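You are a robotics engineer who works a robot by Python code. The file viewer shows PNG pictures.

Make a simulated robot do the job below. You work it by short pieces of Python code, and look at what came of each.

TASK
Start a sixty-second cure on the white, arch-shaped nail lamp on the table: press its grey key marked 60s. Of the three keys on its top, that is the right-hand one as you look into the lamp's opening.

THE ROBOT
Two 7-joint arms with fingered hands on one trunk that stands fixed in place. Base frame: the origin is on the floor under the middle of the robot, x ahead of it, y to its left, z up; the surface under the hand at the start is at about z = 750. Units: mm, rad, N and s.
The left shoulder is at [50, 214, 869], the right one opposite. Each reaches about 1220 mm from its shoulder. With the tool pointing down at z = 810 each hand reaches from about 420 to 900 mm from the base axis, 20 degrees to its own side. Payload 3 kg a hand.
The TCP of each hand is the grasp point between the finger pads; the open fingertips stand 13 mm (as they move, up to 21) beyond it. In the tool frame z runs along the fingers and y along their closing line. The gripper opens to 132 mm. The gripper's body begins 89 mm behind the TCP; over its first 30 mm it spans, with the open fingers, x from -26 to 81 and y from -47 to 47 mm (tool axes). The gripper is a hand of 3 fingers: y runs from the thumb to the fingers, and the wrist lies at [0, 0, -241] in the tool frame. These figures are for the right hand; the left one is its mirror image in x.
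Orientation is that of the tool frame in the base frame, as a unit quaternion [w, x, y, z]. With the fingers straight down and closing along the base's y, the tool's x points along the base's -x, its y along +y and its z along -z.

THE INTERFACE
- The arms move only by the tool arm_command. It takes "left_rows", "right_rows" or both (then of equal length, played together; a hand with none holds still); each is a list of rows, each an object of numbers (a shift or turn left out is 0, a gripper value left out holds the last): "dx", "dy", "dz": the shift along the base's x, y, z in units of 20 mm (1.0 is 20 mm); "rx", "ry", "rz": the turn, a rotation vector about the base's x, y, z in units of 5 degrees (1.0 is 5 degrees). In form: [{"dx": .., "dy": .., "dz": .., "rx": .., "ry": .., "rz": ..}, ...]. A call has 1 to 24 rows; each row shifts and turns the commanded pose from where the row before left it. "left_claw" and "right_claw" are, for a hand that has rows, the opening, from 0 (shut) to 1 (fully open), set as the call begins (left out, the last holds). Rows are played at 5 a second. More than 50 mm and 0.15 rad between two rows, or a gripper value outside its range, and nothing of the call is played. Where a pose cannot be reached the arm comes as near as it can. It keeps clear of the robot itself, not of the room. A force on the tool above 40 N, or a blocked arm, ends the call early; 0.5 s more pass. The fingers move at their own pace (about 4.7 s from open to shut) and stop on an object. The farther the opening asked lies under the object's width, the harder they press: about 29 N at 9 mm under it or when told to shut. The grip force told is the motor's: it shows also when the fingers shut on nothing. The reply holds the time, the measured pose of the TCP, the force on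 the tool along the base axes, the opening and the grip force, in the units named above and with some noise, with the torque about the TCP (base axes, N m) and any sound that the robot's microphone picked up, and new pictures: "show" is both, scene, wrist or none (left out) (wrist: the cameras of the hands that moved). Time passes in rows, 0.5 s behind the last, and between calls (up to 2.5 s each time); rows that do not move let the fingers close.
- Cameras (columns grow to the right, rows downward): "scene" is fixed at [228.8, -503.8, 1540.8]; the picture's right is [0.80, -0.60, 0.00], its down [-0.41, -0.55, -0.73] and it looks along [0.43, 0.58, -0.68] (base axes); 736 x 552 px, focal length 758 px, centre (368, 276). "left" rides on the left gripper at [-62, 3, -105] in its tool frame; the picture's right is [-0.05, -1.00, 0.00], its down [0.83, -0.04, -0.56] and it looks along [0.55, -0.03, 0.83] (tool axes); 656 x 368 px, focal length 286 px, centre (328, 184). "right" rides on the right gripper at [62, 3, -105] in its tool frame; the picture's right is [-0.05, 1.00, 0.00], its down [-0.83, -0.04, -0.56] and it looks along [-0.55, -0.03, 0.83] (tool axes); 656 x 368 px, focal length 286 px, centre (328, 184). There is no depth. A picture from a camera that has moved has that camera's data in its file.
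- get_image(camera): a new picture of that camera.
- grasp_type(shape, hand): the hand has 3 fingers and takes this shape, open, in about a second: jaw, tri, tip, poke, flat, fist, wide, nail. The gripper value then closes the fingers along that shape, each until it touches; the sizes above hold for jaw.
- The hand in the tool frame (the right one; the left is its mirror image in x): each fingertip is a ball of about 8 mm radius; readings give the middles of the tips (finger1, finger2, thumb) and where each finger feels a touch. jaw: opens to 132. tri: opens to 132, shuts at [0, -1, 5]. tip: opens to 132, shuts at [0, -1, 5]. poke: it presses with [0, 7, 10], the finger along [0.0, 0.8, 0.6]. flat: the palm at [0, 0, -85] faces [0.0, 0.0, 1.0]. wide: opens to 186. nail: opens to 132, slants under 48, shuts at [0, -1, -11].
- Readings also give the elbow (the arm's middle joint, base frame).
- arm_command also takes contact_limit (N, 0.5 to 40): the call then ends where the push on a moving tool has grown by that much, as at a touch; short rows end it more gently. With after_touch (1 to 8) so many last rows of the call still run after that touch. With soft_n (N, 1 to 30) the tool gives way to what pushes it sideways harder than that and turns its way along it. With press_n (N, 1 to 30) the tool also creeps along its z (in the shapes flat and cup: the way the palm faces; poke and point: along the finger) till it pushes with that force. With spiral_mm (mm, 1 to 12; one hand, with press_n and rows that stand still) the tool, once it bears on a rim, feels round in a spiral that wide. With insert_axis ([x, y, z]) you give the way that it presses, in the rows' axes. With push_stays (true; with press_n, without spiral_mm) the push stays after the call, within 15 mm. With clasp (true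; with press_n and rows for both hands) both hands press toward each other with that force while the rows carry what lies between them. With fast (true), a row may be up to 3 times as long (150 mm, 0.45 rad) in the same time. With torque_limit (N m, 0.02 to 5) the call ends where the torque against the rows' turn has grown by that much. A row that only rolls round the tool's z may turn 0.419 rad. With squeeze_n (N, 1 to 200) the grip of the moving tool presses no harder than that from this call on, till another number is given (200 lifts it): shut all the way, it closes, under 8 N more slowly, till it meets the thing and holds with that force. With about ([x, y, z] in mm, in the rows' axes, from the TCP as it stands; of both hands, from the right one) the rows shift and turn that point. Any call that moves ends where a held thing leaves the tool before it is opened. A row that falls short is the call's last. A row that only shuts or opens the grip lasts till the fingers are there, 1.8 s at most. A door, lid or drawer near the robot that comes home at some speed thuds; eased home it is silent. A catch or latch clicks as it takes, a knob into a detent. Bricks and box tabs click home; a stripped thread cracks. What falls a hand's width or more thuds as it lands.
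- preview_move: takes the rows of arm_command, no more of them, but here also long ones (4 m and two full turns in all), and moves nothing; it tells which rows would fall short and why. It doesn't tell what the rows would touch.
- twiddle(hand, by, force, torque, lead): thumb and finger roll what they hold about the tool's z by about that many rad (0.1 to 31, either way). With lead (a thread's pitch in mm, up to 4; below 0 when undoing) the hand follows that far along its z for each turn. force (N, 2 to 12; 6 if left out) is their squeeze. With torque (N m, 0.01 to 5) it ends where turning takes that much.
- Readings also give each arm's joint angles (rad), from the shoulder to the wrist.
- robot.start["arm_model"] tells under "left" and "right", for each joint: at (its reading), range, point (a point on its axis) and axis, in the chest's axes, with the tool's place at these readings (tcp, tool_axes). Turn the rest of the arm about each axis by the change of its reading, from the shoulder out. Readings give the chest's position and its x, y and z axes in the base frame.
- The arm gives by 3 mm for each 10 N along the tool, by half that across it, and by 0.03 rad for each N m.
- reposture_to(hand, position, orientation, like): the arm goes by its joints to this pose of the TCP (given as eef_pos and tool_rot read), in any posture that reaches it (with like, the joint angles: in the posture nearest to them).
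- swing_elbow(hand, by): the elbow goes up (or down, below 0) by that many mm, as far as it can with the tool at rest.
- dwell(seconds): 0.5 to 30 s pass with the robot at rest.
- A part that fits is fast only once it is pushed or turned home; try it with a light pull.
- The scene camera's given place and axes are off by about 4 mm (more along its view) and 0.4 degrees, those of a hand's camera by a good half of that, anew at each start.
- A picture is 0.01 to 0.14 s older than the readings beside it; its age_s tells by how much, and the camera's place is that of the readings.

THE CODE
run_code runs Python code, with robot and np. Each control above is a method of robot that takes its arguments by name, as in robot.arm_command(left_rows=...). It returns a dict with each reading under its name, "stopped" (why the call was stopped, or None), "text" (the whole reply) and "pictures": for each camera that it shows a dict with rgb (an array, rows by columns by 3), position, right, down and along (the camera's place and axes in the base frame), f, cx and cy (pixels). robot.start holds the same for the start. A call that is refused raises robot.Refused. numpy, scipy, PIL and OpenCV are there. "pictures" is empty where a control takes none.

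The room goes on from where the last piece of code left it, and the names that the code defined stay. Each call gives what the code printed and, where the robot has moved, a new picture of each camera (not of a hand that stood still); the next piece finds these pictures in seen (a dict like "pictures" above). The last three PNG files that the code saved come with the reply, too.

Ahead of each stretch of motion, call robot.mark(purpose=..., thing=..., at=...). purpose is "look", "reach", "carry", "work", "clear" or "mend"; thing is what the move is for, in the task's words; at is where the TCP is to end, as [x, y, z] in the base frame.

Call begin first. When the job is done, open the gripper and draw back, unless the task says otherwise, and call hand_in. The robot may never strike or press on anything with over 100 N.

Request:
begin()

```text
The code runs in /workdir/runs/start0.
clock: 0.0
left_eef_pos: [601.2, 189.5, 1016.8]
left_tool_rot: [0.0, 0.096, 0.995, 0.0]
left_wrist_force: [0.5, -0.3, 0.6]
left_wrist_torque: [0.0, -0.03, 0.0]
left_opening: 131.7
left_grasp_force: 0.0
left_shape: jaw
left_fingertips: [[-12.3, 74.0, 5.0], [12.3, 74.1, 4.6], [-0.6, -75.6, 3.9]]
left_joint angles: [-0.045, 0.143, 0.0, 0.342, 0.0, 0.449, 1.424]
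left_elbow: [370.9, 197.3, 1406.8]
right_eef_pos: [536.9, -331.2, 1097.3]
right_tool_rot: [0.0, 0.096, 0.995, 0.0]
right_wrist_force: [-0.7, -0.1, -0.1]
right_wrist_torque: [-0.05, 0.02, -0.05]
right_opening: 131.9
right_grasp_force: 0.0
right_shape: jaw
right_fingertips: [[12.3, 73.5, 5.1], [-12.3, 74.3, 4.5], [-0.6, -74.4, 4.4]]
right_joint angles: [0.173, 0.089, 0.045, 0.335, -0.087, 0.51, -1.573]
right_elbow: [297.1, -282.9, 1450.6]
chest position: [-0.1, -1.0, 953.9]
chest axes: [[1.0, 0.0, 0.0], [0.0, 1.0, 0.0], [0.0, 0.0, 1.0]]
at 0 s; pictures: scene, right, left
```

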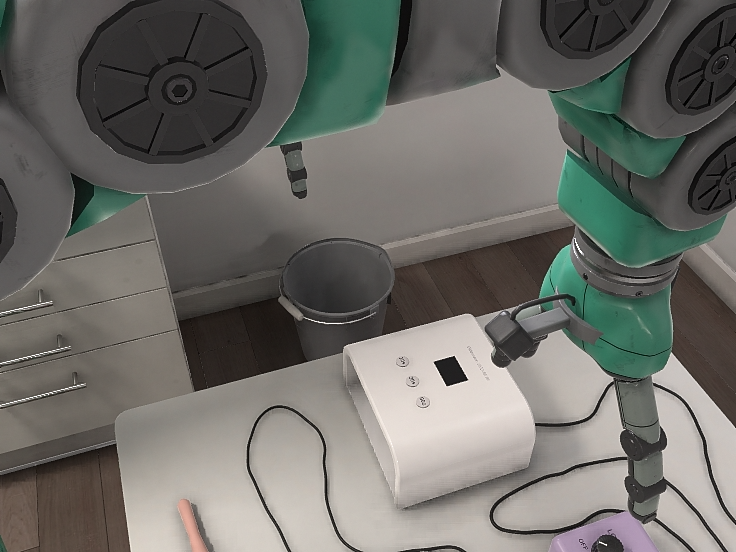

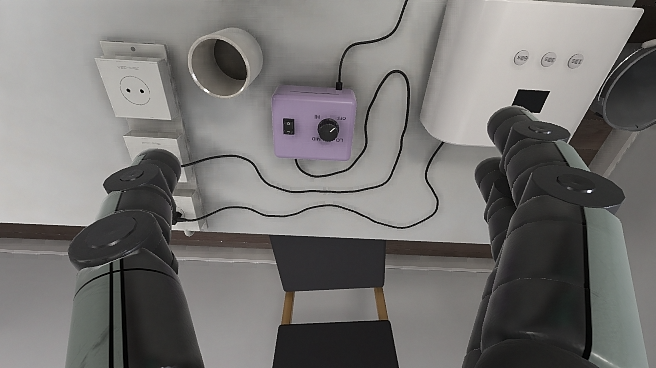

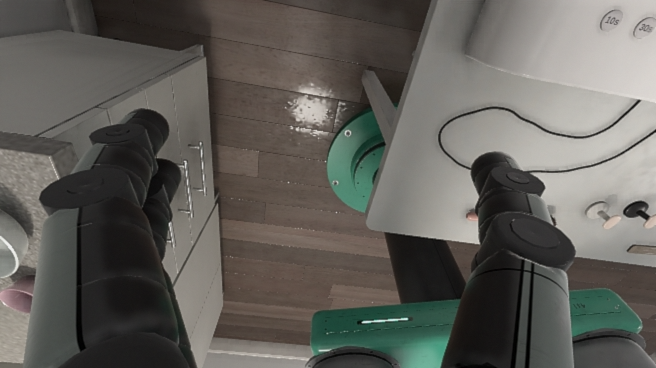

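```python
from PIL import Image
P=robot.start["pictures"]
for k,p in P.items():
    print(k,{a:(np.round(p[a],4).tolist() if a!='rgb' and not isinstance(p[a],str) else None) for a in p})
def crop(p,box,s,name):
    im=Image.fromarray(np.asarray(p['rgb']).astype('uint8')).crop(box)
    im.resize((im.width*s,im.height*s),Image.LANCZOS).save(name)
crop(P['scene'],(380,335,500,425),8,'a.png')
crop(P['right'],(490,30,610,120),8,'b.png')
crop(P['left'],(576,0,656,60),10,'c.png')
print(robot.start['arm_model'])
```

```text
scene {'position': [228.8, -503.8, 1540.8], 'right': [0.8027, -0.5964, 0.0], 'down': [-0.4083, -0.5496, -0.7288], 'along': [0.4347, 0.585, -0.6847], 'f': 758.3, 'cx': 368.0, 'cy': 276.0, 'age_s': 0.033, 'rgb': None}
right {'position': [478.0, -314.6, 1203.0], 'right': [0.2404, 0.9707, -0.0008], 'down': [0.8077, -0.1995, 0.5549], 'along': [0.5384, -0.1341, -0.832], 'f': 286.3, 'cx': 328.0, 'cy': 184.0, 'age_s': 0.044, 'rgb': None}
left {'position': [663.8, 180.8, 1119.8], 'right': [-0.1382, -0.9904, -0.0006], 'down': [-0.8234, 0.1146, 0.5557], 'along': [-0.5503, 0.0773, -0.8314], 'f': 286.3, 'cx': 328.0, 'cy': 184.0, 'age_s': 0.023, 'rgb': None}
{'left': {'at': [-0.04485, 0.14259, -0.00017, 0.34261, 0.00017, 0.44785, 1.42454], 'range': [[-2.46091, 2.46091], [-0.41888, 0.64577], [-0.62832, 0.62832], [-0.29671, 0.64577], [-2.86234, 2.86234], [-0.68068, 0.68068], [-3.00197, 3.00197]], 'point': [[50.0, 213.8, -85.0], [82.1, 212.3, 147.7], [144.8, 209.5, 285.6], [372.0, 199.2, 451.0], [445.8, 195.9, 433.9], [601.3, 188.9, 303.5], [601.3, 188.9, 243.5]], 'axis': [[0.0, 0.0, 1.0], [0.1348, 2.997, 0.0], [-1.8179, 0.0818, 0.8297], [0.18, 3.9959, 0.0006], [-0.9732, 0.0438, 0.2256], [0.1349, 2.997, 0.0], [0.0003, 0.0, 1.0]], 'slides': [False, False, False, False, False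, False, False], 'tcp': [601.2, 188.9, 62.2], 'tool_axes': [[-0.9818, 0.1901, 0.0003], [0.1901, 0.9818, -0.0001], [-0.0003, 0.0, -1.0]]}, 'right': {'at': [0.17244, 0.08988, 0.04503, 0.33598, -0.08692, 0.50911, -1.57219], 'range': [[-2.46091, 2.46091], [-0.41888, 0.64577], [-0.62832, 0.62832], [-0.29671, 0.64577], [-2.86234, 2.86234], [-0.68068, 0.68068], [-3.00197, 3.00197]], 'point': [[50.0, -213.7, -85.0], [70.0, -217.2, 150.0], [109.2, -227.5, 296.0], [299.3, -283.2, 496.8], [373.5, -297.7, 493.5], [537.2, -329.6, 384.8], [537.2, -329.6, 324.8]], 'axis': [[0.0, 0.0, -1.0], [0.5146, 2.9555, 0.0], [1.8992, -0.3307, -0.5326], [0.7778, 3.9083, 0.3469], [0.9806, -0.1913, -0.0434], [0.5744, 2.9445, -0.0002], [-0.0002, 0.0, -1.0]], 'slides': [False, False, False, False, False, False, False], 'tcp': [537.2, -329.6, 143.4], 'tool_axes': [[-0.9818, 0.1902, 0.0002], [0.1902, 0.9818, -0.0001], [-0.0002, 0.0, -1.0]]}}
at 0 s; pictures: a.png, b.png, c.png
```

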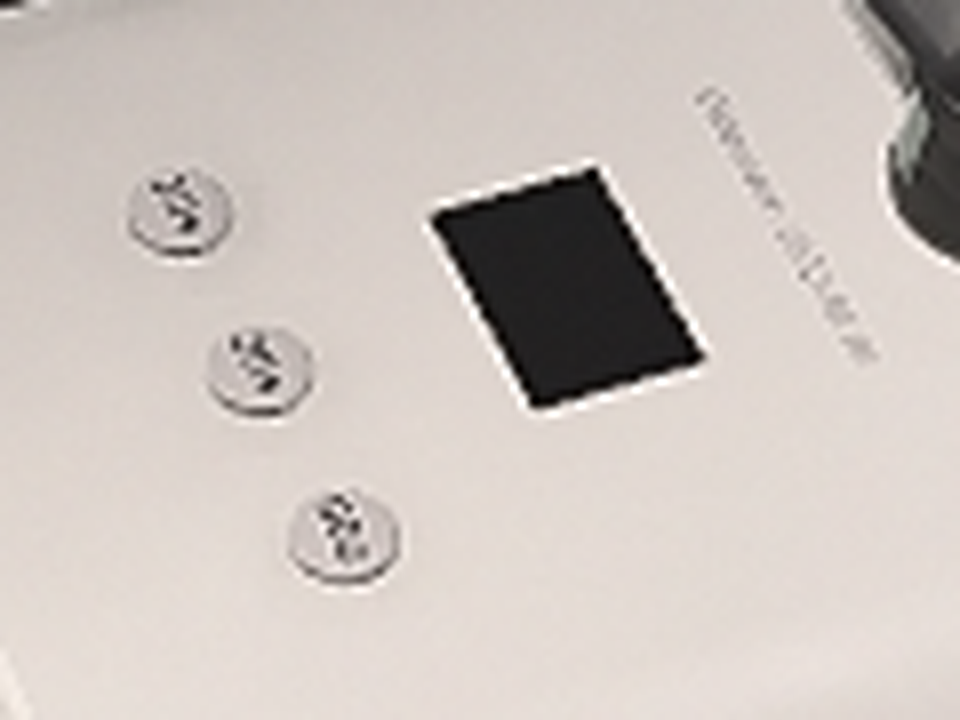

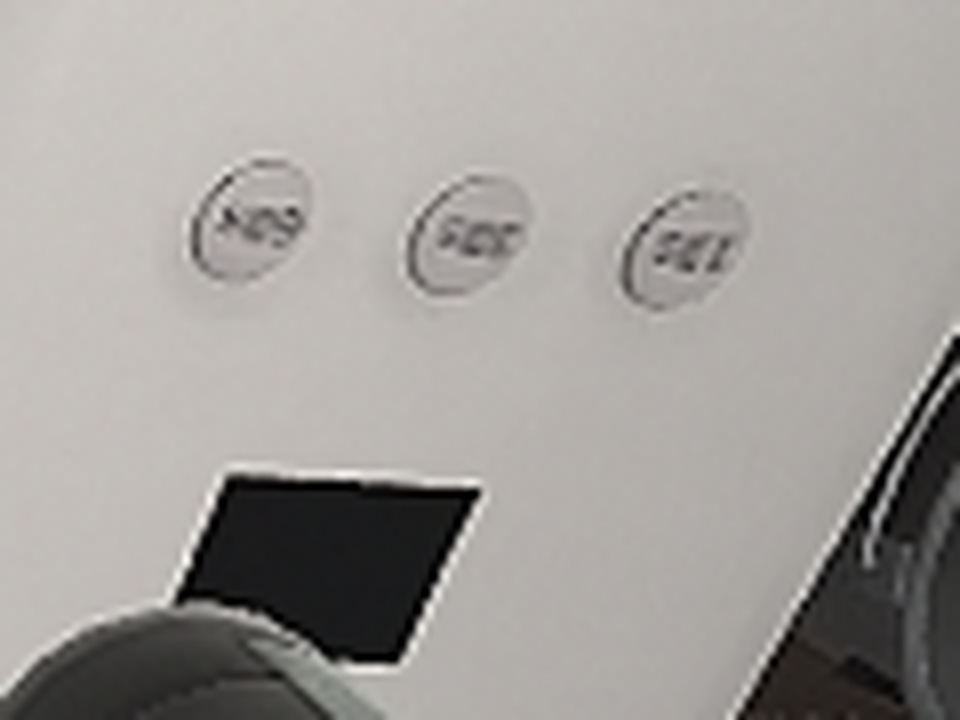

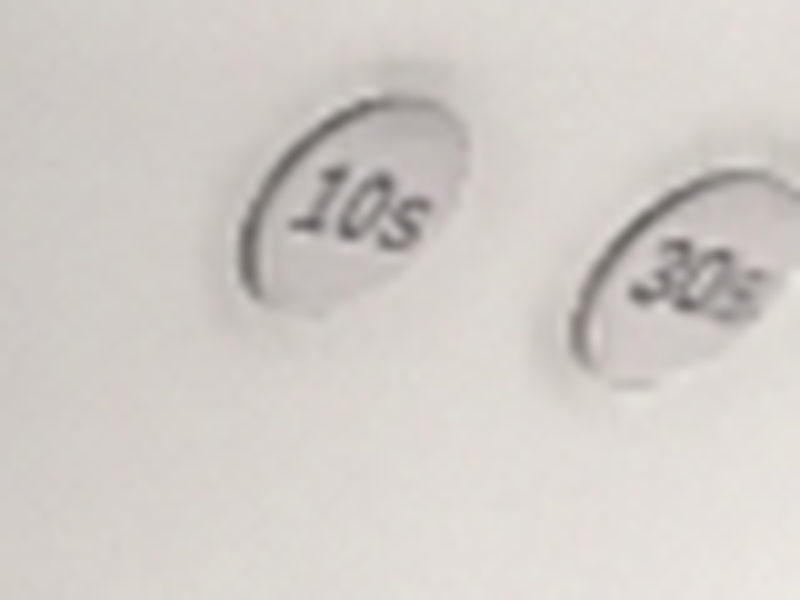

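```python
def ray(p,u,v):
    d=np.array(p['along'])+np.array(p['right'])*(u-p['cx'])/p['f']+np.array(p['down'])*(v-p['cy'])/p['f']
    return np.array(p['position'],float),d/np.linalg.norm(d)
def tri(rs):
    A=sum(np.eye(3)-np.outer(d,d) for o,d in rs);b=sum((np.eye(3)-np.outer(d,d))@o for o,d in rs)
    X=np.linalg.solve(A,b)
    return X,[round(float(np.linalg.norm(np.cross(X-o,d))),1) for o,d in rs]
def proj(p,X):
    d=np.array(X)-np.array(p['position']);z=d@np.array(p['along'])
    return np.array([p['cx']+p['f']*(d@np.array(p['right']))/z,p['cy']+p['f']*(d@np.array(p['down']))/z])
S={'10':(380+181/8,335+210/8),'30':(380+261/8,335+368/8),'60':(380+345/8,335+534/8)}
R_={'10':(490+689/8,30+250/8),'30':(490+473/8,30+235/8),'60':(490+255/8,30+220/8)}
L={'10':(576+360/10,210/10),'30':(576+700/10,283/10)}
for k in S:
    rs=[ray(P['scene'],*S[k]),ray(P['right'],*R_[k])]
    print(k,tri(rs))
    if k in L:
        l=ray(P['left'],*L[k]);print('  all',tri(rs+[l]),'RL',tri([rs[1],l]),'SL',tri([rs[0],l]))
```

```text
10 (array([602.77201441, -67.59481246, 868.03874616]), [0.9, 0.9])
  all (array([612.53695615, -51.88250282, 845.70799014]), [3.0, 1.9, 1.3]) RL (array([611.59693914, -50.39936234, 846.13583582]), [0.1, 0.1]) SL (array([613.11337328, -52.85765907, 844.72820284]), [2.0, 2.0])
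30 (array([593.7844489 , -96.68028805, 867.81616507]), [1.1, 1.1])
  all (array([602.92063823, -82.55436677, 845.71020445]), [3.0, 1.8, 1.4]) RL (array([601.90536344, -81.12884853, 845.95330159]), [0.1, 0.1]) SL (array([603.50927898, -83.489292  , 844.93298224]), [2.1, 2.1])
60 (array([ 585.29454862, -125.13506363,  866.37247219]), [1.3, 1.3])
at 0 s; pictures: none, as the robot has not moved
```

```python
def onz(p,uv,z):
    o,d=ray(p,*uv);return o+d*(z-o[2])/d[2]
for k in S: print(k,onz(P['right'],R_[k],846),onz(P['scene'],S[k],846))
robot.mark(purpose="reach",thing="grey 60s key of the nail lamp",at=[592,-113,900])
r=robot.grasp_type(shape="poke",hand="right");print(r['text'])
d=(np.array([592,-113,905])-np.array(r['right_eef_pos']))/20
print(robot.preview_move(right_rows=[dict(dx=d[0]/8,dy=d[1]/8,dz=d[2]/8)]*8+[dict(dz=-1)]*3)['text'])
```

```text
10 [611.53166315 -50.26821849 846.        ] [614.38557393 -54.29317006 846.        ]
30 [601.79639017 -81.13433959 846.        ] [605.02616898 -84.76941506 846.        ]
60 [ 592.05594605 -112.07726903  846.        ] [ 595.66223505 -115.23729782  846.        ]
clock: 1.6
left_eef_pos: [601.2, 189.5, 1016.8]
left_tool_rot: [0.0, 0.096, 0.995, 0.0]
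left_wrist_force: [-0.3, -1.4, 0.1]
left_wrist_torque: [0.01, 0.03, 0.03]
left_opening: 131.7
left_grasp_force: 0.0
left_shape: jaw
left_fingertips: [[-12.3, 74.0, 5.0], [12.3, 74.1, 4.6], [-0.6, -75.6, 3.9]]
left_joint angles: [-0.045, 0.143, 0.0, 0.342, 0.0, 0.449, 1.424]
left_elbow: [370.9, 197.3, 1406.8]
right_eef_pos: [536.9, -331.2, 1097.3]
right_tool_rot: [0.0, 0.096, 0.995, 0.0]
right_wrist_force: [0.2, -0.6, -0.8]
right_wrist_torque: [-0.01, -0.02, 0.02]
right_opening: 0.0
right_grasp_force: 0.0
right_shape: poke
right_fingertips: [[12.0, 17.5, -18.0], [-11.6, 17.0, -18.6], [-0.1, 25.0, -14.1]]
right_joint angles: [0.173, 0.089, 0.045, 0.335, -0.087, 0.51, -1.573]
right_elbow: [297.1, -282.9, 1450.6]
chest position: [-0.1, -1.0, 953.9]
chest axes: [[1.0, 0.0, 0.0], [0.0, 1.0, 0.0], [0.0, 0.0, 1.0]]
every row is in reach
right fingertips at the last pose, as now bent (base frame): [[584.0, -92.0, 863.0], [607.0, -97.0, 863.0], [597.0, -87.0, 859.0]]
at 2 s; pictures: scene, right
```

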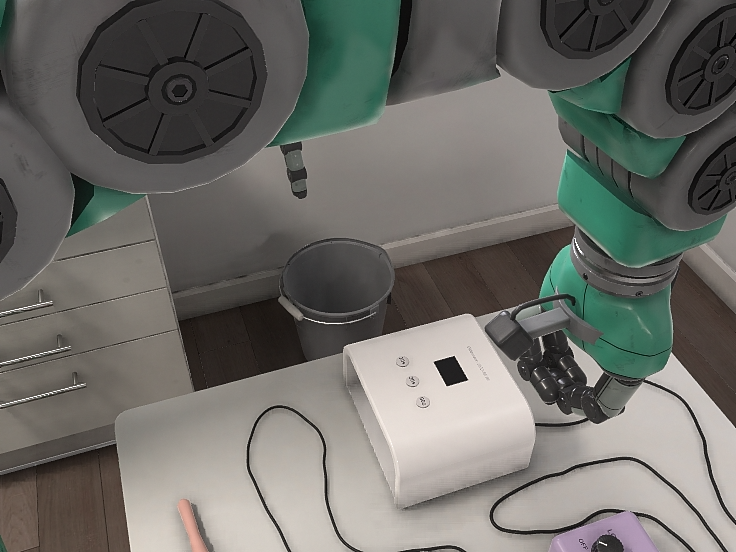

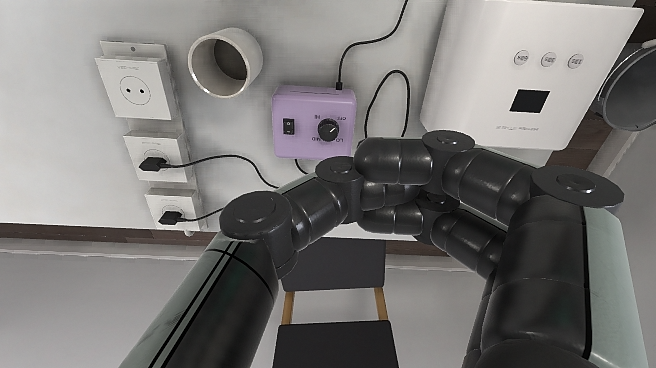

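```python
g=robot.get_image(camera="right");print(g['text']);print(g.keys())
p=g['pictures']['right']
from scipy.spatial.transform import Rotation as Ro
def Rm(q): return Ro.from_quat([q[1],q[2],q[3],q[0]]).as_matrix()
T=np.array(r['right_eef_pos']);Rt=Rm(r['right_tool_rot'])
for t in r['right_fingertips']+[[0,7,10],[0,0,0]]: print(t,proj(p,T+Rt@np.array(t)),proj(P['scene'],T+Rt@np.array(t)))
crop(p,(180,100,656,330),3,'a.png')
s=robot.get_image(camera="scene")['pictures']['scene']
crop(s,(480,290,680,450),6,'b.png')
```

```text
taken
dict_keys(['stopped', 'text', 'taken', 'pictures'])
[12.0, 17.5, -18.0] [371.02572655 159.67292984] [546.92356682 392.71709419]
[-11.6, 17.0, -18.6] [367.9592338  213.27979017] [574.86588543 381.30494677]
[-0.1, 25.0, -14.1] [388.39175852 181.65811502] [553.84992804 382.81292787]
[0, 7, 10] [339.29843063 154.03149174] [562.87744736 421.49311975]
[0, 0, 0] [323.60811203 165.7518758 ] [571.2770628  420.41065472]
at 2 s; pictures: a.png, b.png
```

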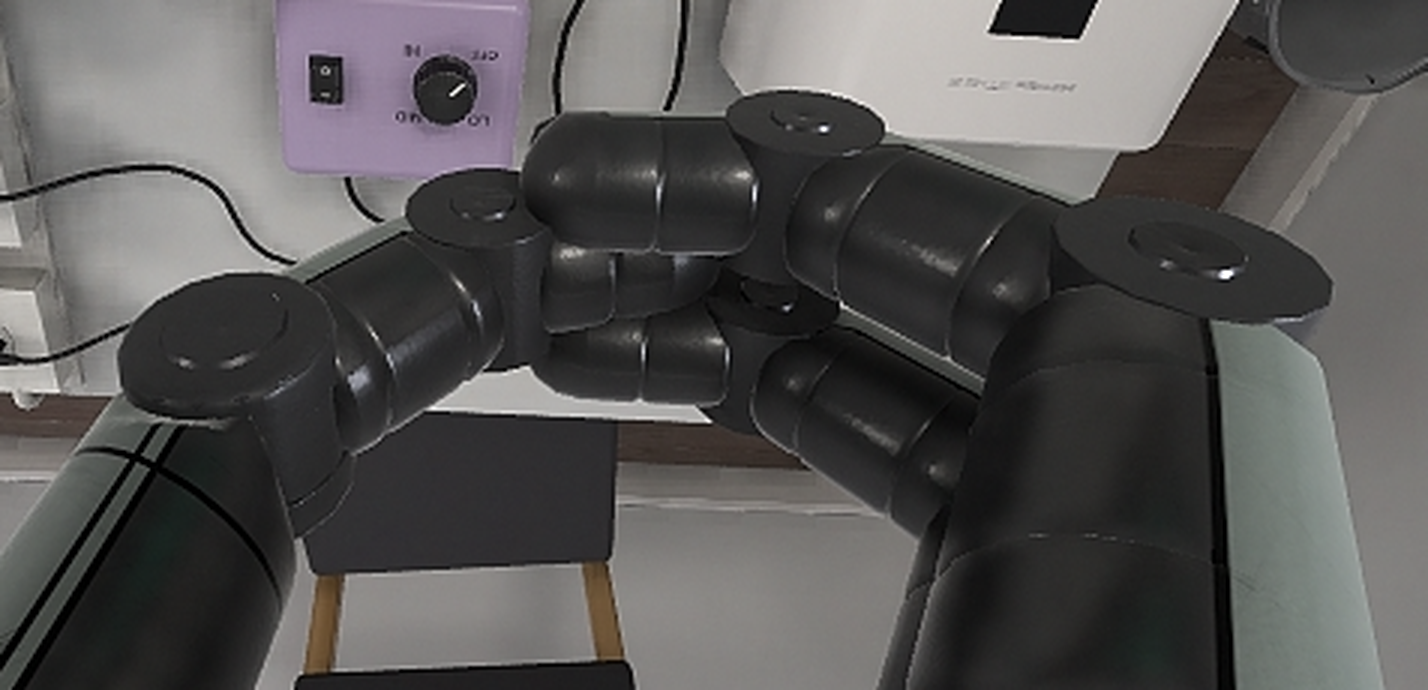

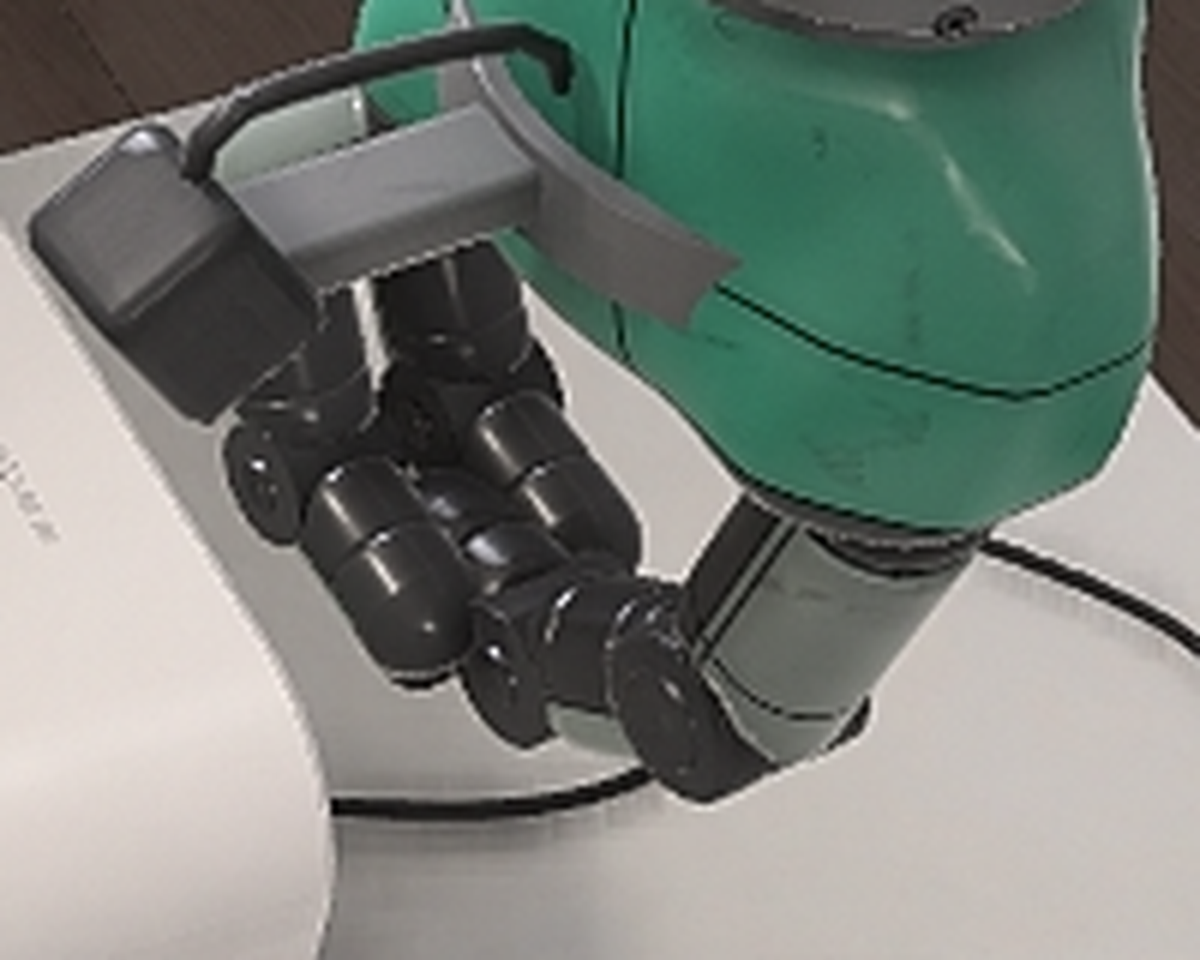

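```python
print(r.keys())
pv=robot.preview_move(right_rows=[dict(dx=0)]);print(pv)
def intool(p,uv,x,T,Rt):
    o,d=ray(p,*uv);o=Rt.T@(o-T);d=Rt.T@d
    return np.round(o+d*(x-o[0])/d[0],1)
for n,uv,x in [('th1',(180+225/3,100+335/3),11),('th2',(180+482/3,100+203/3),10),('f1',(180+1190/3,100+250/3),23),('f2',(180+803/3,100+118/3),22)]:
    print(n,intool(p,uv,x,T,Rt))
for n,uv,x in [('th1',(103,232),11),('th2',(130,176),10),('f1',(578,182),23),('f2',(541,129),22)]:
    print('open',n,intool(P['right'],uv,x,T,Rt))
print(np.abs(np.asarray(p['rgb'],float)-np.asarray(seen['right']['rgb'],float)).mean())
```

```text
dict_keys(['stopped', 'text', 'clock', 'left_eef_pos', 'left_tool_rot', 'left_wrist_force', 'left_wrist_torque', 'left_opening', 'left_grasp_force', 'left_shape', 'left_fingertips', 'left_joint angles', 'left_elbow', 'right_eef_pos', 'right_tool_rot', 'right_wrist_force', 'right_wrist_torque', 'right_opening', 'right_grasp_force', 'right_shape', 'right_fingertips', 'right_joint angles', 'right_elbow', 'chest position', 'chest axes', 'pictures'])
{'stopped': None, 'text': 'every row is in reach\nright fingertips at the last pose, as now bent (base frame): [[529.0, -311.0, 1115.0], [552.0, -315.0, 1115.0], [542.0, -305.0, 1111.0]]', 'every row is in reach': '', 'right fingertips at the last pose, as now bent (base frame)': [[529.0, -311.0, 1115.0], [552.0, -315.0, 1115.0], [542.0, -305.0, 1111.0]], 'pictures': {}}
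th1 [ 11.  -18.1 -43.1]
th2 [ 10.    6.8 -19.2]
f1 [ 23.   58.5 -52.5]
f2 [ 22.   39.6 -25.3]
open th1 [ 11.  -57.7 -49.3]
open th2 [ 10.  -68.8 -18.6]
open f1 [ 23.   59.1 -52. ]
open f2 [ 22.   70.2 -20.9]
6.045358894485684
at 2 s; pictures: scene
```

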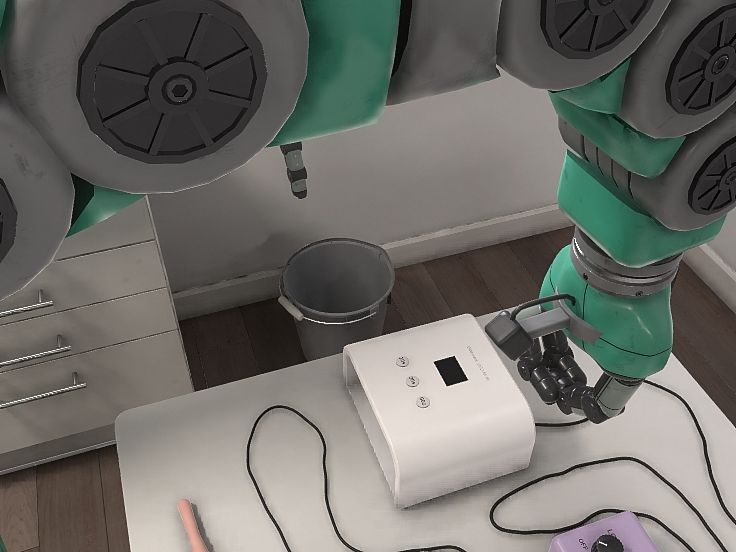

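```python
def rows_to(d,n,rot=(0,0,0)):
    t=np.linspace(0,1,n+1);w=np.diff(t*t*(3-2*t));d=np.array(d,float)/20;rv=np.array(rot,float)/5
    return [dict(dx=float(d[0]*a),dy=float(d[1]*a),dz=float(d[2]*a),rx=float(rv[0]*a),ry=float(rv[1]*a),rz=float(rv[2]*a)) for a in w]
def show(r): print('\n'.join(l for l in r['text'].split('\n') if not l.startswith(('left','chest'))),'\nstopped:',r['stopped'])
goal=np.array([592,-113,920.])
robot.mark(purpose="reach",thing="grey 60s key of the nail lamp",at=goal.tolist())
r=robot.arm_command(right_rows=rows_to(goal-T,12),right_claw=1.0,show="both");show(r)
```

```text
clock: 4.5
right_eef_pos: [592.1, -111.9, 920.8]
right_tool_rot: [-0.001, 0.096, 0.995, 0.0]
right_wrist_force: [-0.4, 0.1, 0.0]
right_wrist_torque: [0.02, 0.0, -0.02]
right_opening: 0.0
right_grasp_force: 0.0
right_shape: poke
right_fingertips: [[11.7, 19.3, -20.3], [-12.8, 18.8, -20.6], [0.6, 26.4, -20.6]]
right_joint angles: [-0.124, 0.166, -0.065, 0.394, 0.131, 0.356, -1.257]
right_elbow: [395.4, -135.7, 1357.2]
right joints allow a turn about the tool's z of: [4.538, -2.094] 
stopped: None
at 4 s; pictures: scene, right
```

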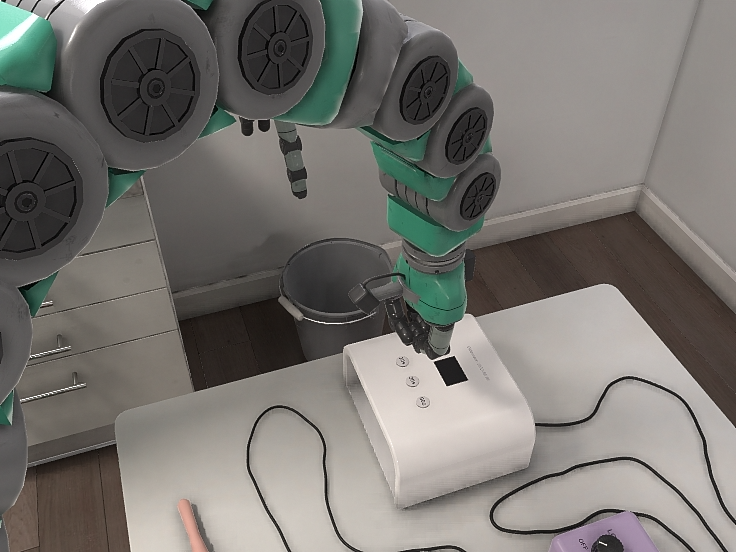

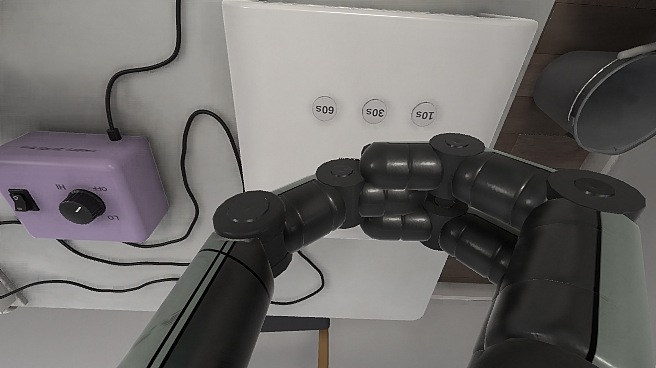

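```python
p1=r['pictures']['right']
crop(p1,(300,85,450,140),8,'a.png')
robot.mark(purpose="mend",thing="a free fingertip for the grey 60s key",at=goal.tolist())
r=robot.grasp_type(shape="jaw",hand="right");show(r)
```

```text
clock: 5.4
right_eef_pos: [592.2, -112.0, 920.8]
right_tool_rot: [0.0, 0.096, 0.995, 0.0]
right_wrist_force: [0.5, 0.2, -0.6]
right_wrist_torque: [-0.01, 0.0, 0.0]
right_opening: 132.1
right_grasp_force: 0.1
right_shape: jaw
right_fingertips: [[11.2, 75.3, 3.7], [-11.8, 75.4, 4.5], [0.2, -75.3, 5.4]]
right_joint angles: [-0.124, 0.166, -0.065, 0.394, 0.129, 0.356, -1.257]
right_elbow: [395.4, -135.7, 1357.2] 
stopped: None
at 5 s; pictures: scene, right, a.png
```

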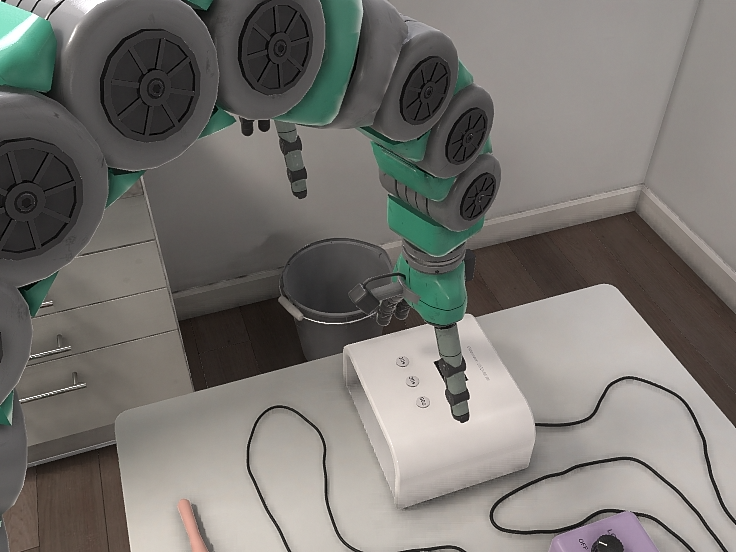

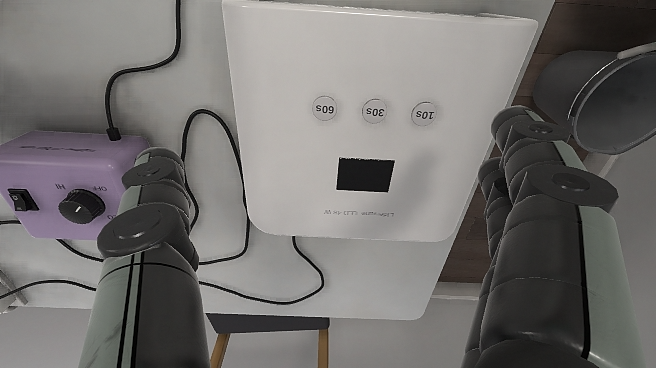

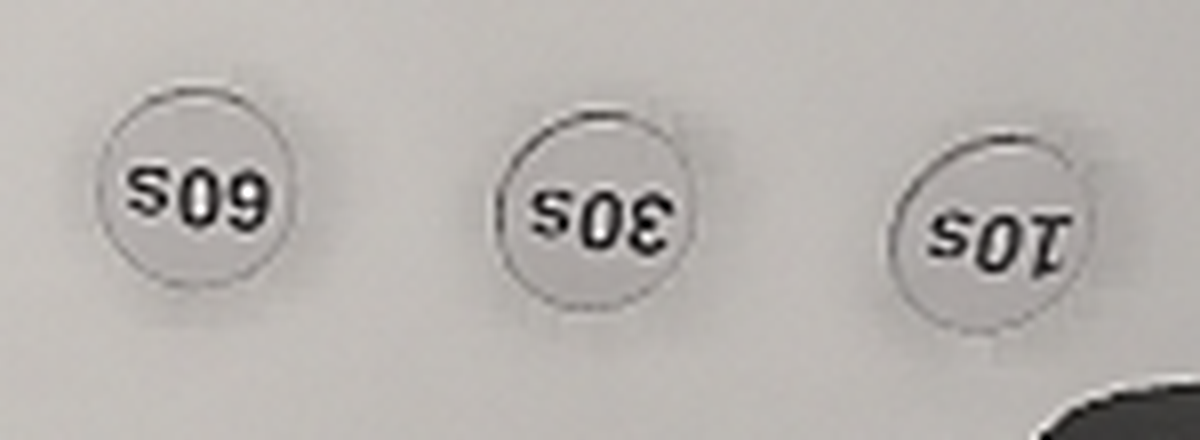

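```python
N={'60':(300+197/8,85+191/8),'30':(300+598/8,85+215/8),'10':(300+994/8,85+238/8)}
for k in N:
    rs=[ray(p1,*N[k]),ray(P['right'],*R_[k])]
    print(k,tri(rs),'with left',tri([rs[0],ray(P['left'],*L[k])]) if k in L else '')
key=tri([ray(p1,*N['60']),ray(P['right'],*R_['60'])])[0]
key=onz(p1,N['60'],key[2]);print('key',key,'dia',np.linalg.norm(onz(p1,(300+98/8,85+191/8),key[2])-onz(p1,(300+297/8,85+191/8),key[2])))
T=np.array(r['right_eef_pos']);Rt=Rm(r['right_tool_rot'])
th=np.array([0,-75.2,4.5])
rv=-Rt[:,0]*18
R2=Ro.from_rotvec(np.radians(rv)).as_matrix()@Rt
T2=key+[0,0,8+15]-R2@th
print(T2,R2, 'fingers',T2+R2@np.array([0,75,5]))
print(robot.preview_move(right_rows=rows_to(T2-T,8,rv))['text'])
print(robot.preview_move(right_rows=rows_to(T2-T,8,rv)+[dict(dz=-1.2)])['text'])
```

```text
60 (array([ 591.42039009, -113.5869828 ,  848.73862541]), [0.2, 0.2]) with left 
30 (array([600.91871254, -83.13490627, 849.15196196]), [0.2, 0.2]) with left (array([602.2079431 , -82.53271779, 844.98028472]), [0.6, 0.6])
10 (array([610.35099668, -52.84034028, 849.5561354 ]), [0.1, 0.1]) with left (array([611.92625792, -51.53499242, 845.25294505]), [0.5, 0.5])
key [ 591.66054357 -113.59030976  848.73862541] dia 15.76054371482523
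[605.06813994 -44.75503344 899.25645771] [[-9.81553999e-01  1.81827844e-01  5.90794479e-02]
 [ 1.91185109e-01  9.33513327e-01  3.03316867e-01]
 [ 4.40448448e-18  3.09016994e-01 -9.51056516e-01]] fingers [619.00062549  26.77505044 917.6774497 ]
every row is in reach
right fingertips at the last pose, as now bent (base frame): [[608.0, 31.0, 917.0], [631.0, 26.0, 917.0], [592.0, -114.0, 870.0]]
every row is in reach
right fingertips at the last pose, as now bent (base frame): [[608.0, 31.0, 893.0], [631.0, 26.0, 893.0], [592.0, -114.0, 846.0]]
at 5 s; pictures: scene
```

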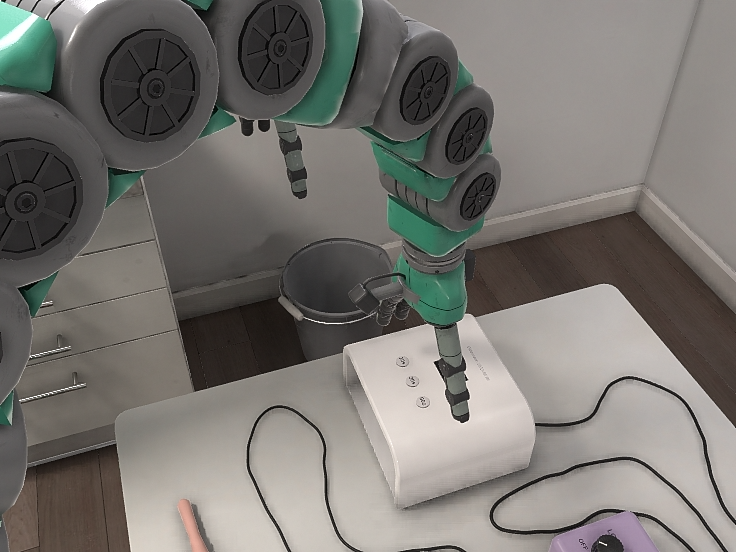

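```python
key=np.array([592.3,-113.3,847.])
T2=key+[0,0,8+12]-R2@th
robot.mark(purpose="reach",thing="grey 60s key of the nail lamp",at=T2.tolist())
r=robot.arm_command(right_rows=rows_to(T2-T,8,rv),show="both");show(r)
T=np.array(r['right_eef_pos']);Rt=Rm(r['right_tool_rot'])
tip=T+Rt@np.array(r['right_fingertips'][2]);print('tip',tip)
p2=r['pictures']['right'];print(proj(p2,key),proj(p2,tip))
crop(p2,(100,70,300,200),6,'a.png');crop(r['pictures']['scene'],(380,335,500,425),8,'b.png')
```

```text
clock: 7.4
right_eef_pos: [607.4, -44.4, 893.1]
right_tool_rot: [0.013, 0.094, 0.983, 0.155]
right_wrist_force: [0.6, 0.3, -0.1]
right_wrist_torque: [0.01, -0.02, -0.04]
right_opening: 131.8
right_grasp_force: 0.0
right_shape: jaw
right_fingertips: [[11.9, 74.1, 4.8], [-11.1, 74.2, 5.2], [0.1, -74.5, 4.2]]
right_joint angles: [-0.218, 0.176, 0.099, 0.421, 0.173, 0.279, -1.381]
right_elbow: [416.1, -184.3, 1333.1]
right joints allow a turn about the tool's z of: [4.712, -1.92] 
stopped: None
tip [ 594.05484965 -112.7110117   866.2036686 ]
[160.97241371 149.5350068 ] [157.58193094 170.25146471]
at 7 s; pictures: scene, right, a.png, b.png
```

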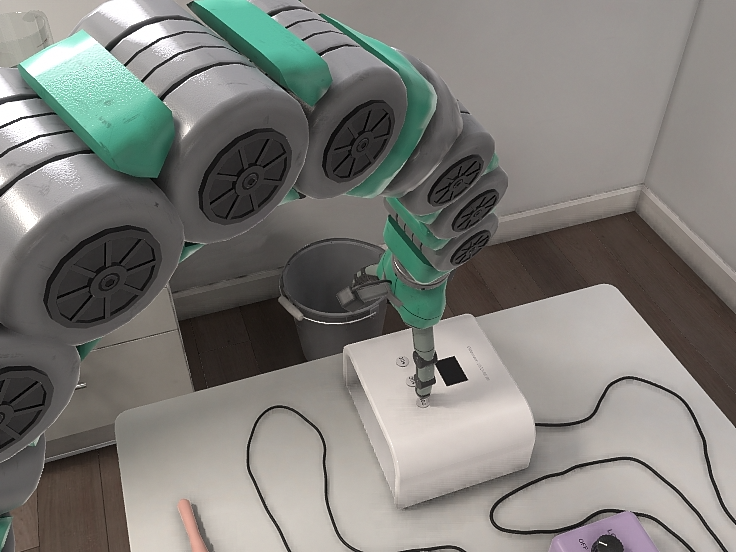

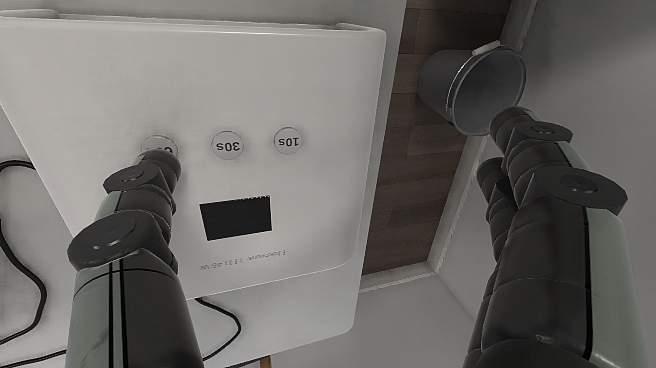

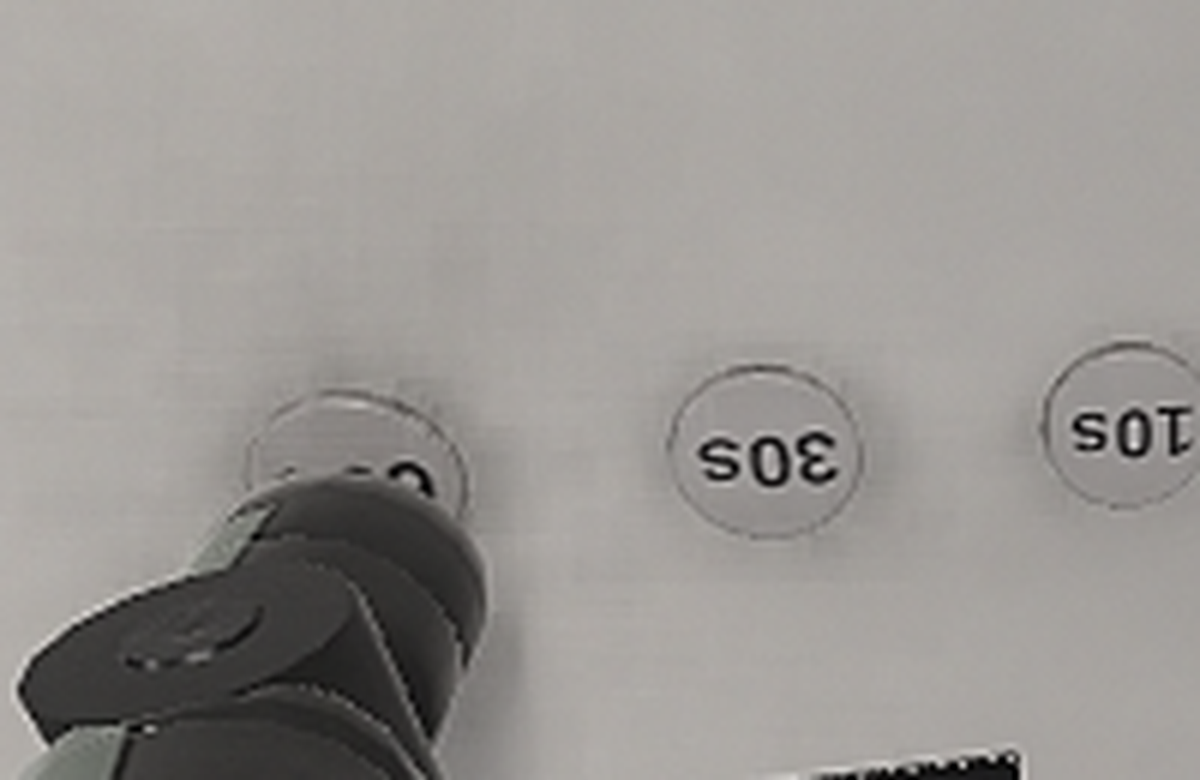

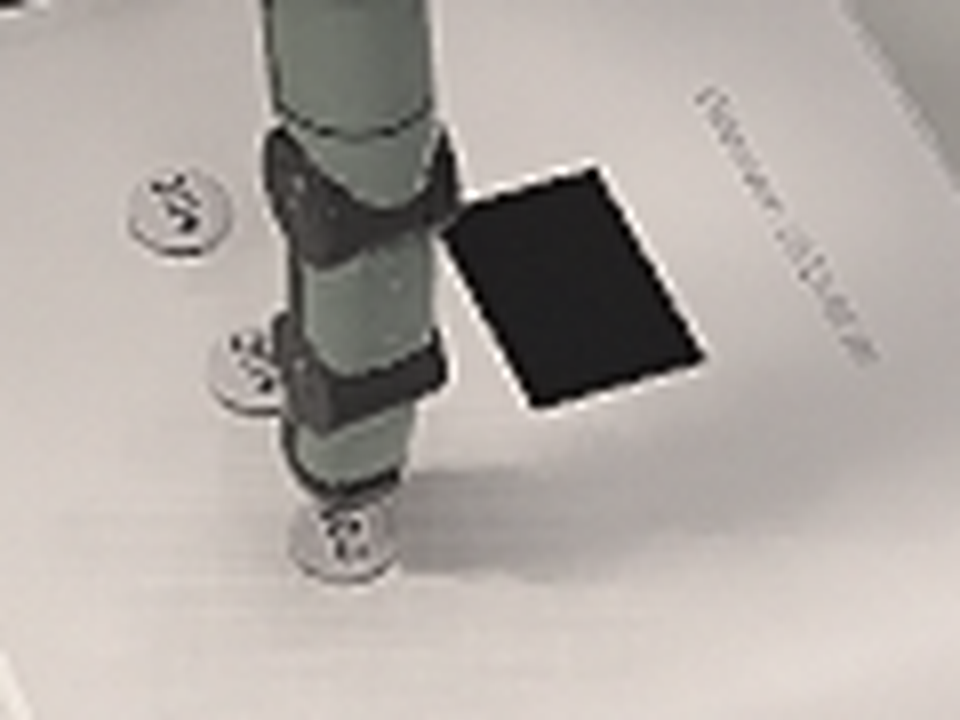

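```python
robot.mark(purpose="work",thing="grey 60s key of the nail lamp",at=(T+[-1.4,-1,-14]).tolist())
rows=[dict(dx=-0.035,dy=-0.025,dz=-0.175)]*2+[dict(dz=-0.06)]*12+[dict(dz=0.3),dict(dz=0.6),dict(dz=0.6)]
r=robot.arm_command(right_rows=rows,contact_limit=6,after_touch=3,show="both");show(r)
crop(r['pictures']['right'],(100,70,350,260),4,'a.png');crop(r['pictures']['scene'],(320,300,560,520),4,'b.png')
```

```text
clock: 10.9
right_eef_pos: [603.0, -45.6, 910.6]
right_tool_rot: [0.016, 0.095, 0.983, 0.154]
right_wrist_force: [0.5, 0.0, -0.2]
right_wrist_torque: [0.01, -0.01, 0.01]
right_opening: 131.2
right_grasp_force: 0.2
right_shape: jaw
right_fingertips: [[11.9, 74.1, 4.8], [-11.1, 74.2, 5.2], [0.2, -75.9, 4.5]]
right_joint angles: [-0.215, 0.166, 0.094, 0.419, 0.166, 0.29, -1.365]
right_elbow: [402.8, -182.6, 1346.5]
right joints allow a turn about the tool's z of: [4.712, -2.094]
a touch in row 10; it went on from row 15
heard: click, click 
stopped: None
at 11 s; pictures: scene, right, a.png, b.png
```

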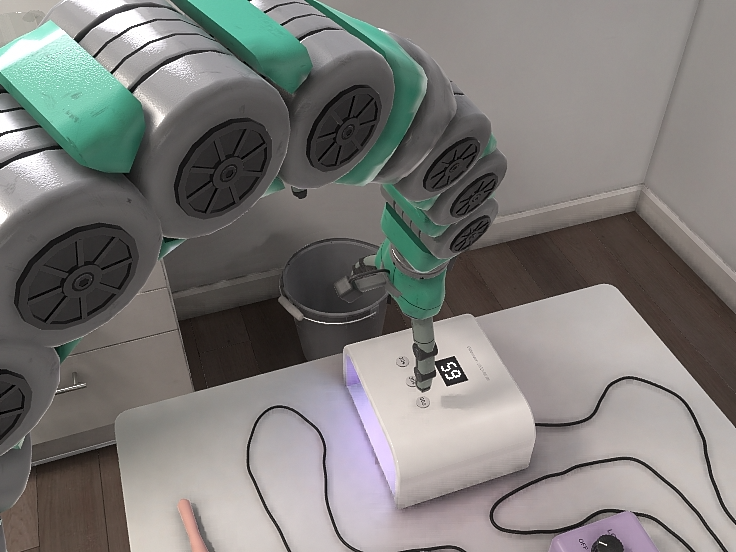

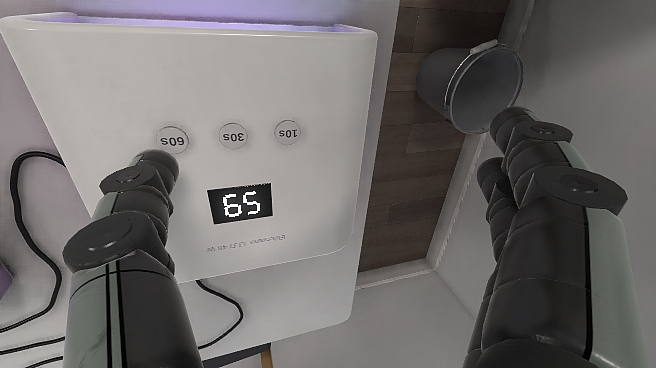

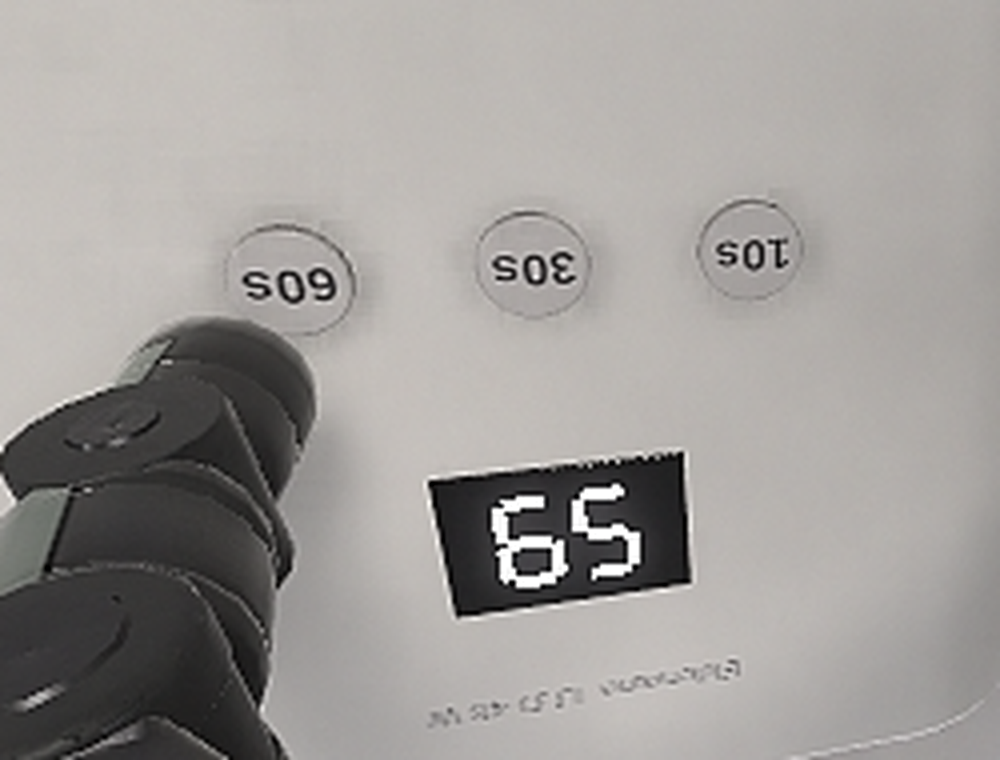

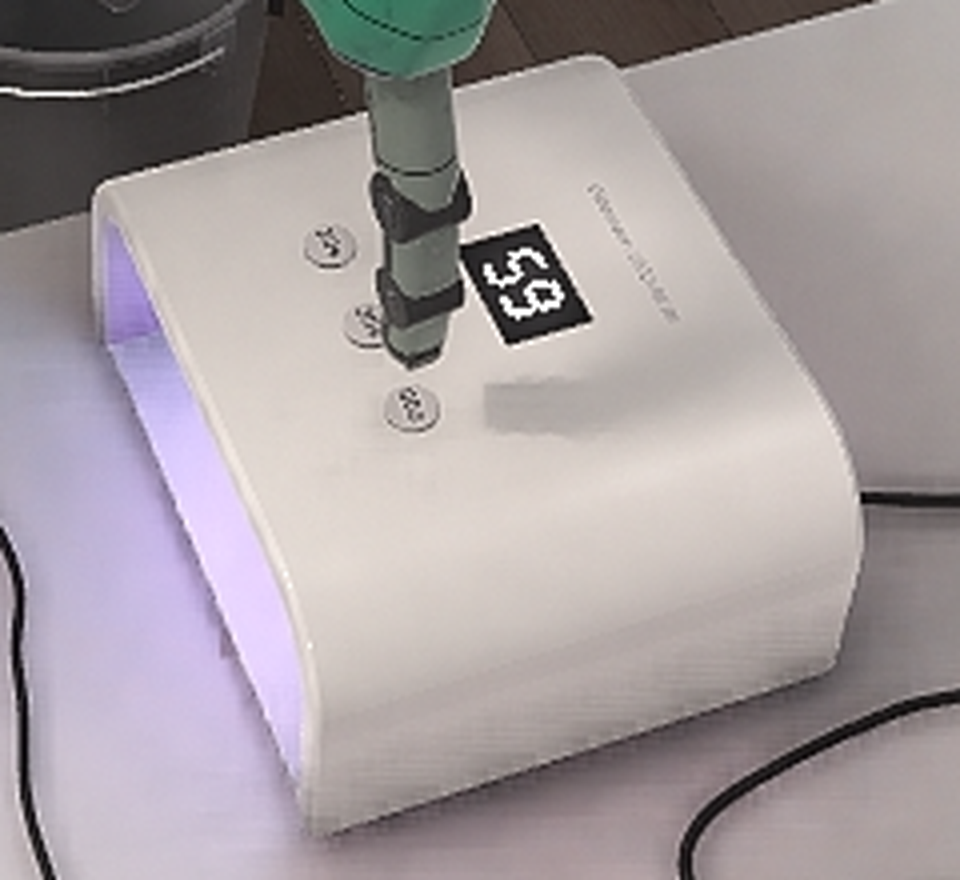

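```python
T=np.array(r['right_eef_pos']);d=np.array([-30,-90,110.])
rows=rows_to(d,8,-rv)
pv=robot.preview_move(right_rows=rows);print(pv['text'])
if 'every row is in reach' in pv['text']:
    robot.mark(purpose="clear",thing="nail lamp",at=(T+d).tolist())
    r=robot.arm_command(right_rows=rows,show="both");show(r)
    crop(r['pictures']['scene'],(320,300,560,520),4,'b.png')
```

```text
every row is in reach
right fingertips at the last pose, as now bent (base frame): [[577.0, -60.0, 1016.0], [600.0, -64.0, 1016.0], [560.0, -209.0, 1017.0]]
clock: 13.0
right_eef_pos: [574.4, -133.7, 1020.0]
right_tool_rot: [0.0, 0.097, 0.995, 0.0]
right_wrist_force: [0.0, 0.7, -0.3]
right_wrist_torque: [-0.01, 0.04, -0.04]
right_opening: 130.3
right_grasp_force: 0.2
right_shape: jaw
right_fingertips: [[11.9, 74.1, 4.8], [-11.1, 74.2, 5.2], [0.0, -75.7, 3.4]]
right_joint angles: [-0.105, 0.122, -0.04, 0.363, 0.075, 0.44, -1.262]
right_elbow: [348.1, -161.0, 1413.6]
right joints allow a turn about the tool's z of: [4.538, -2.094] 
stopped: None
at 13 s; pictures: scene, right, b.png
```

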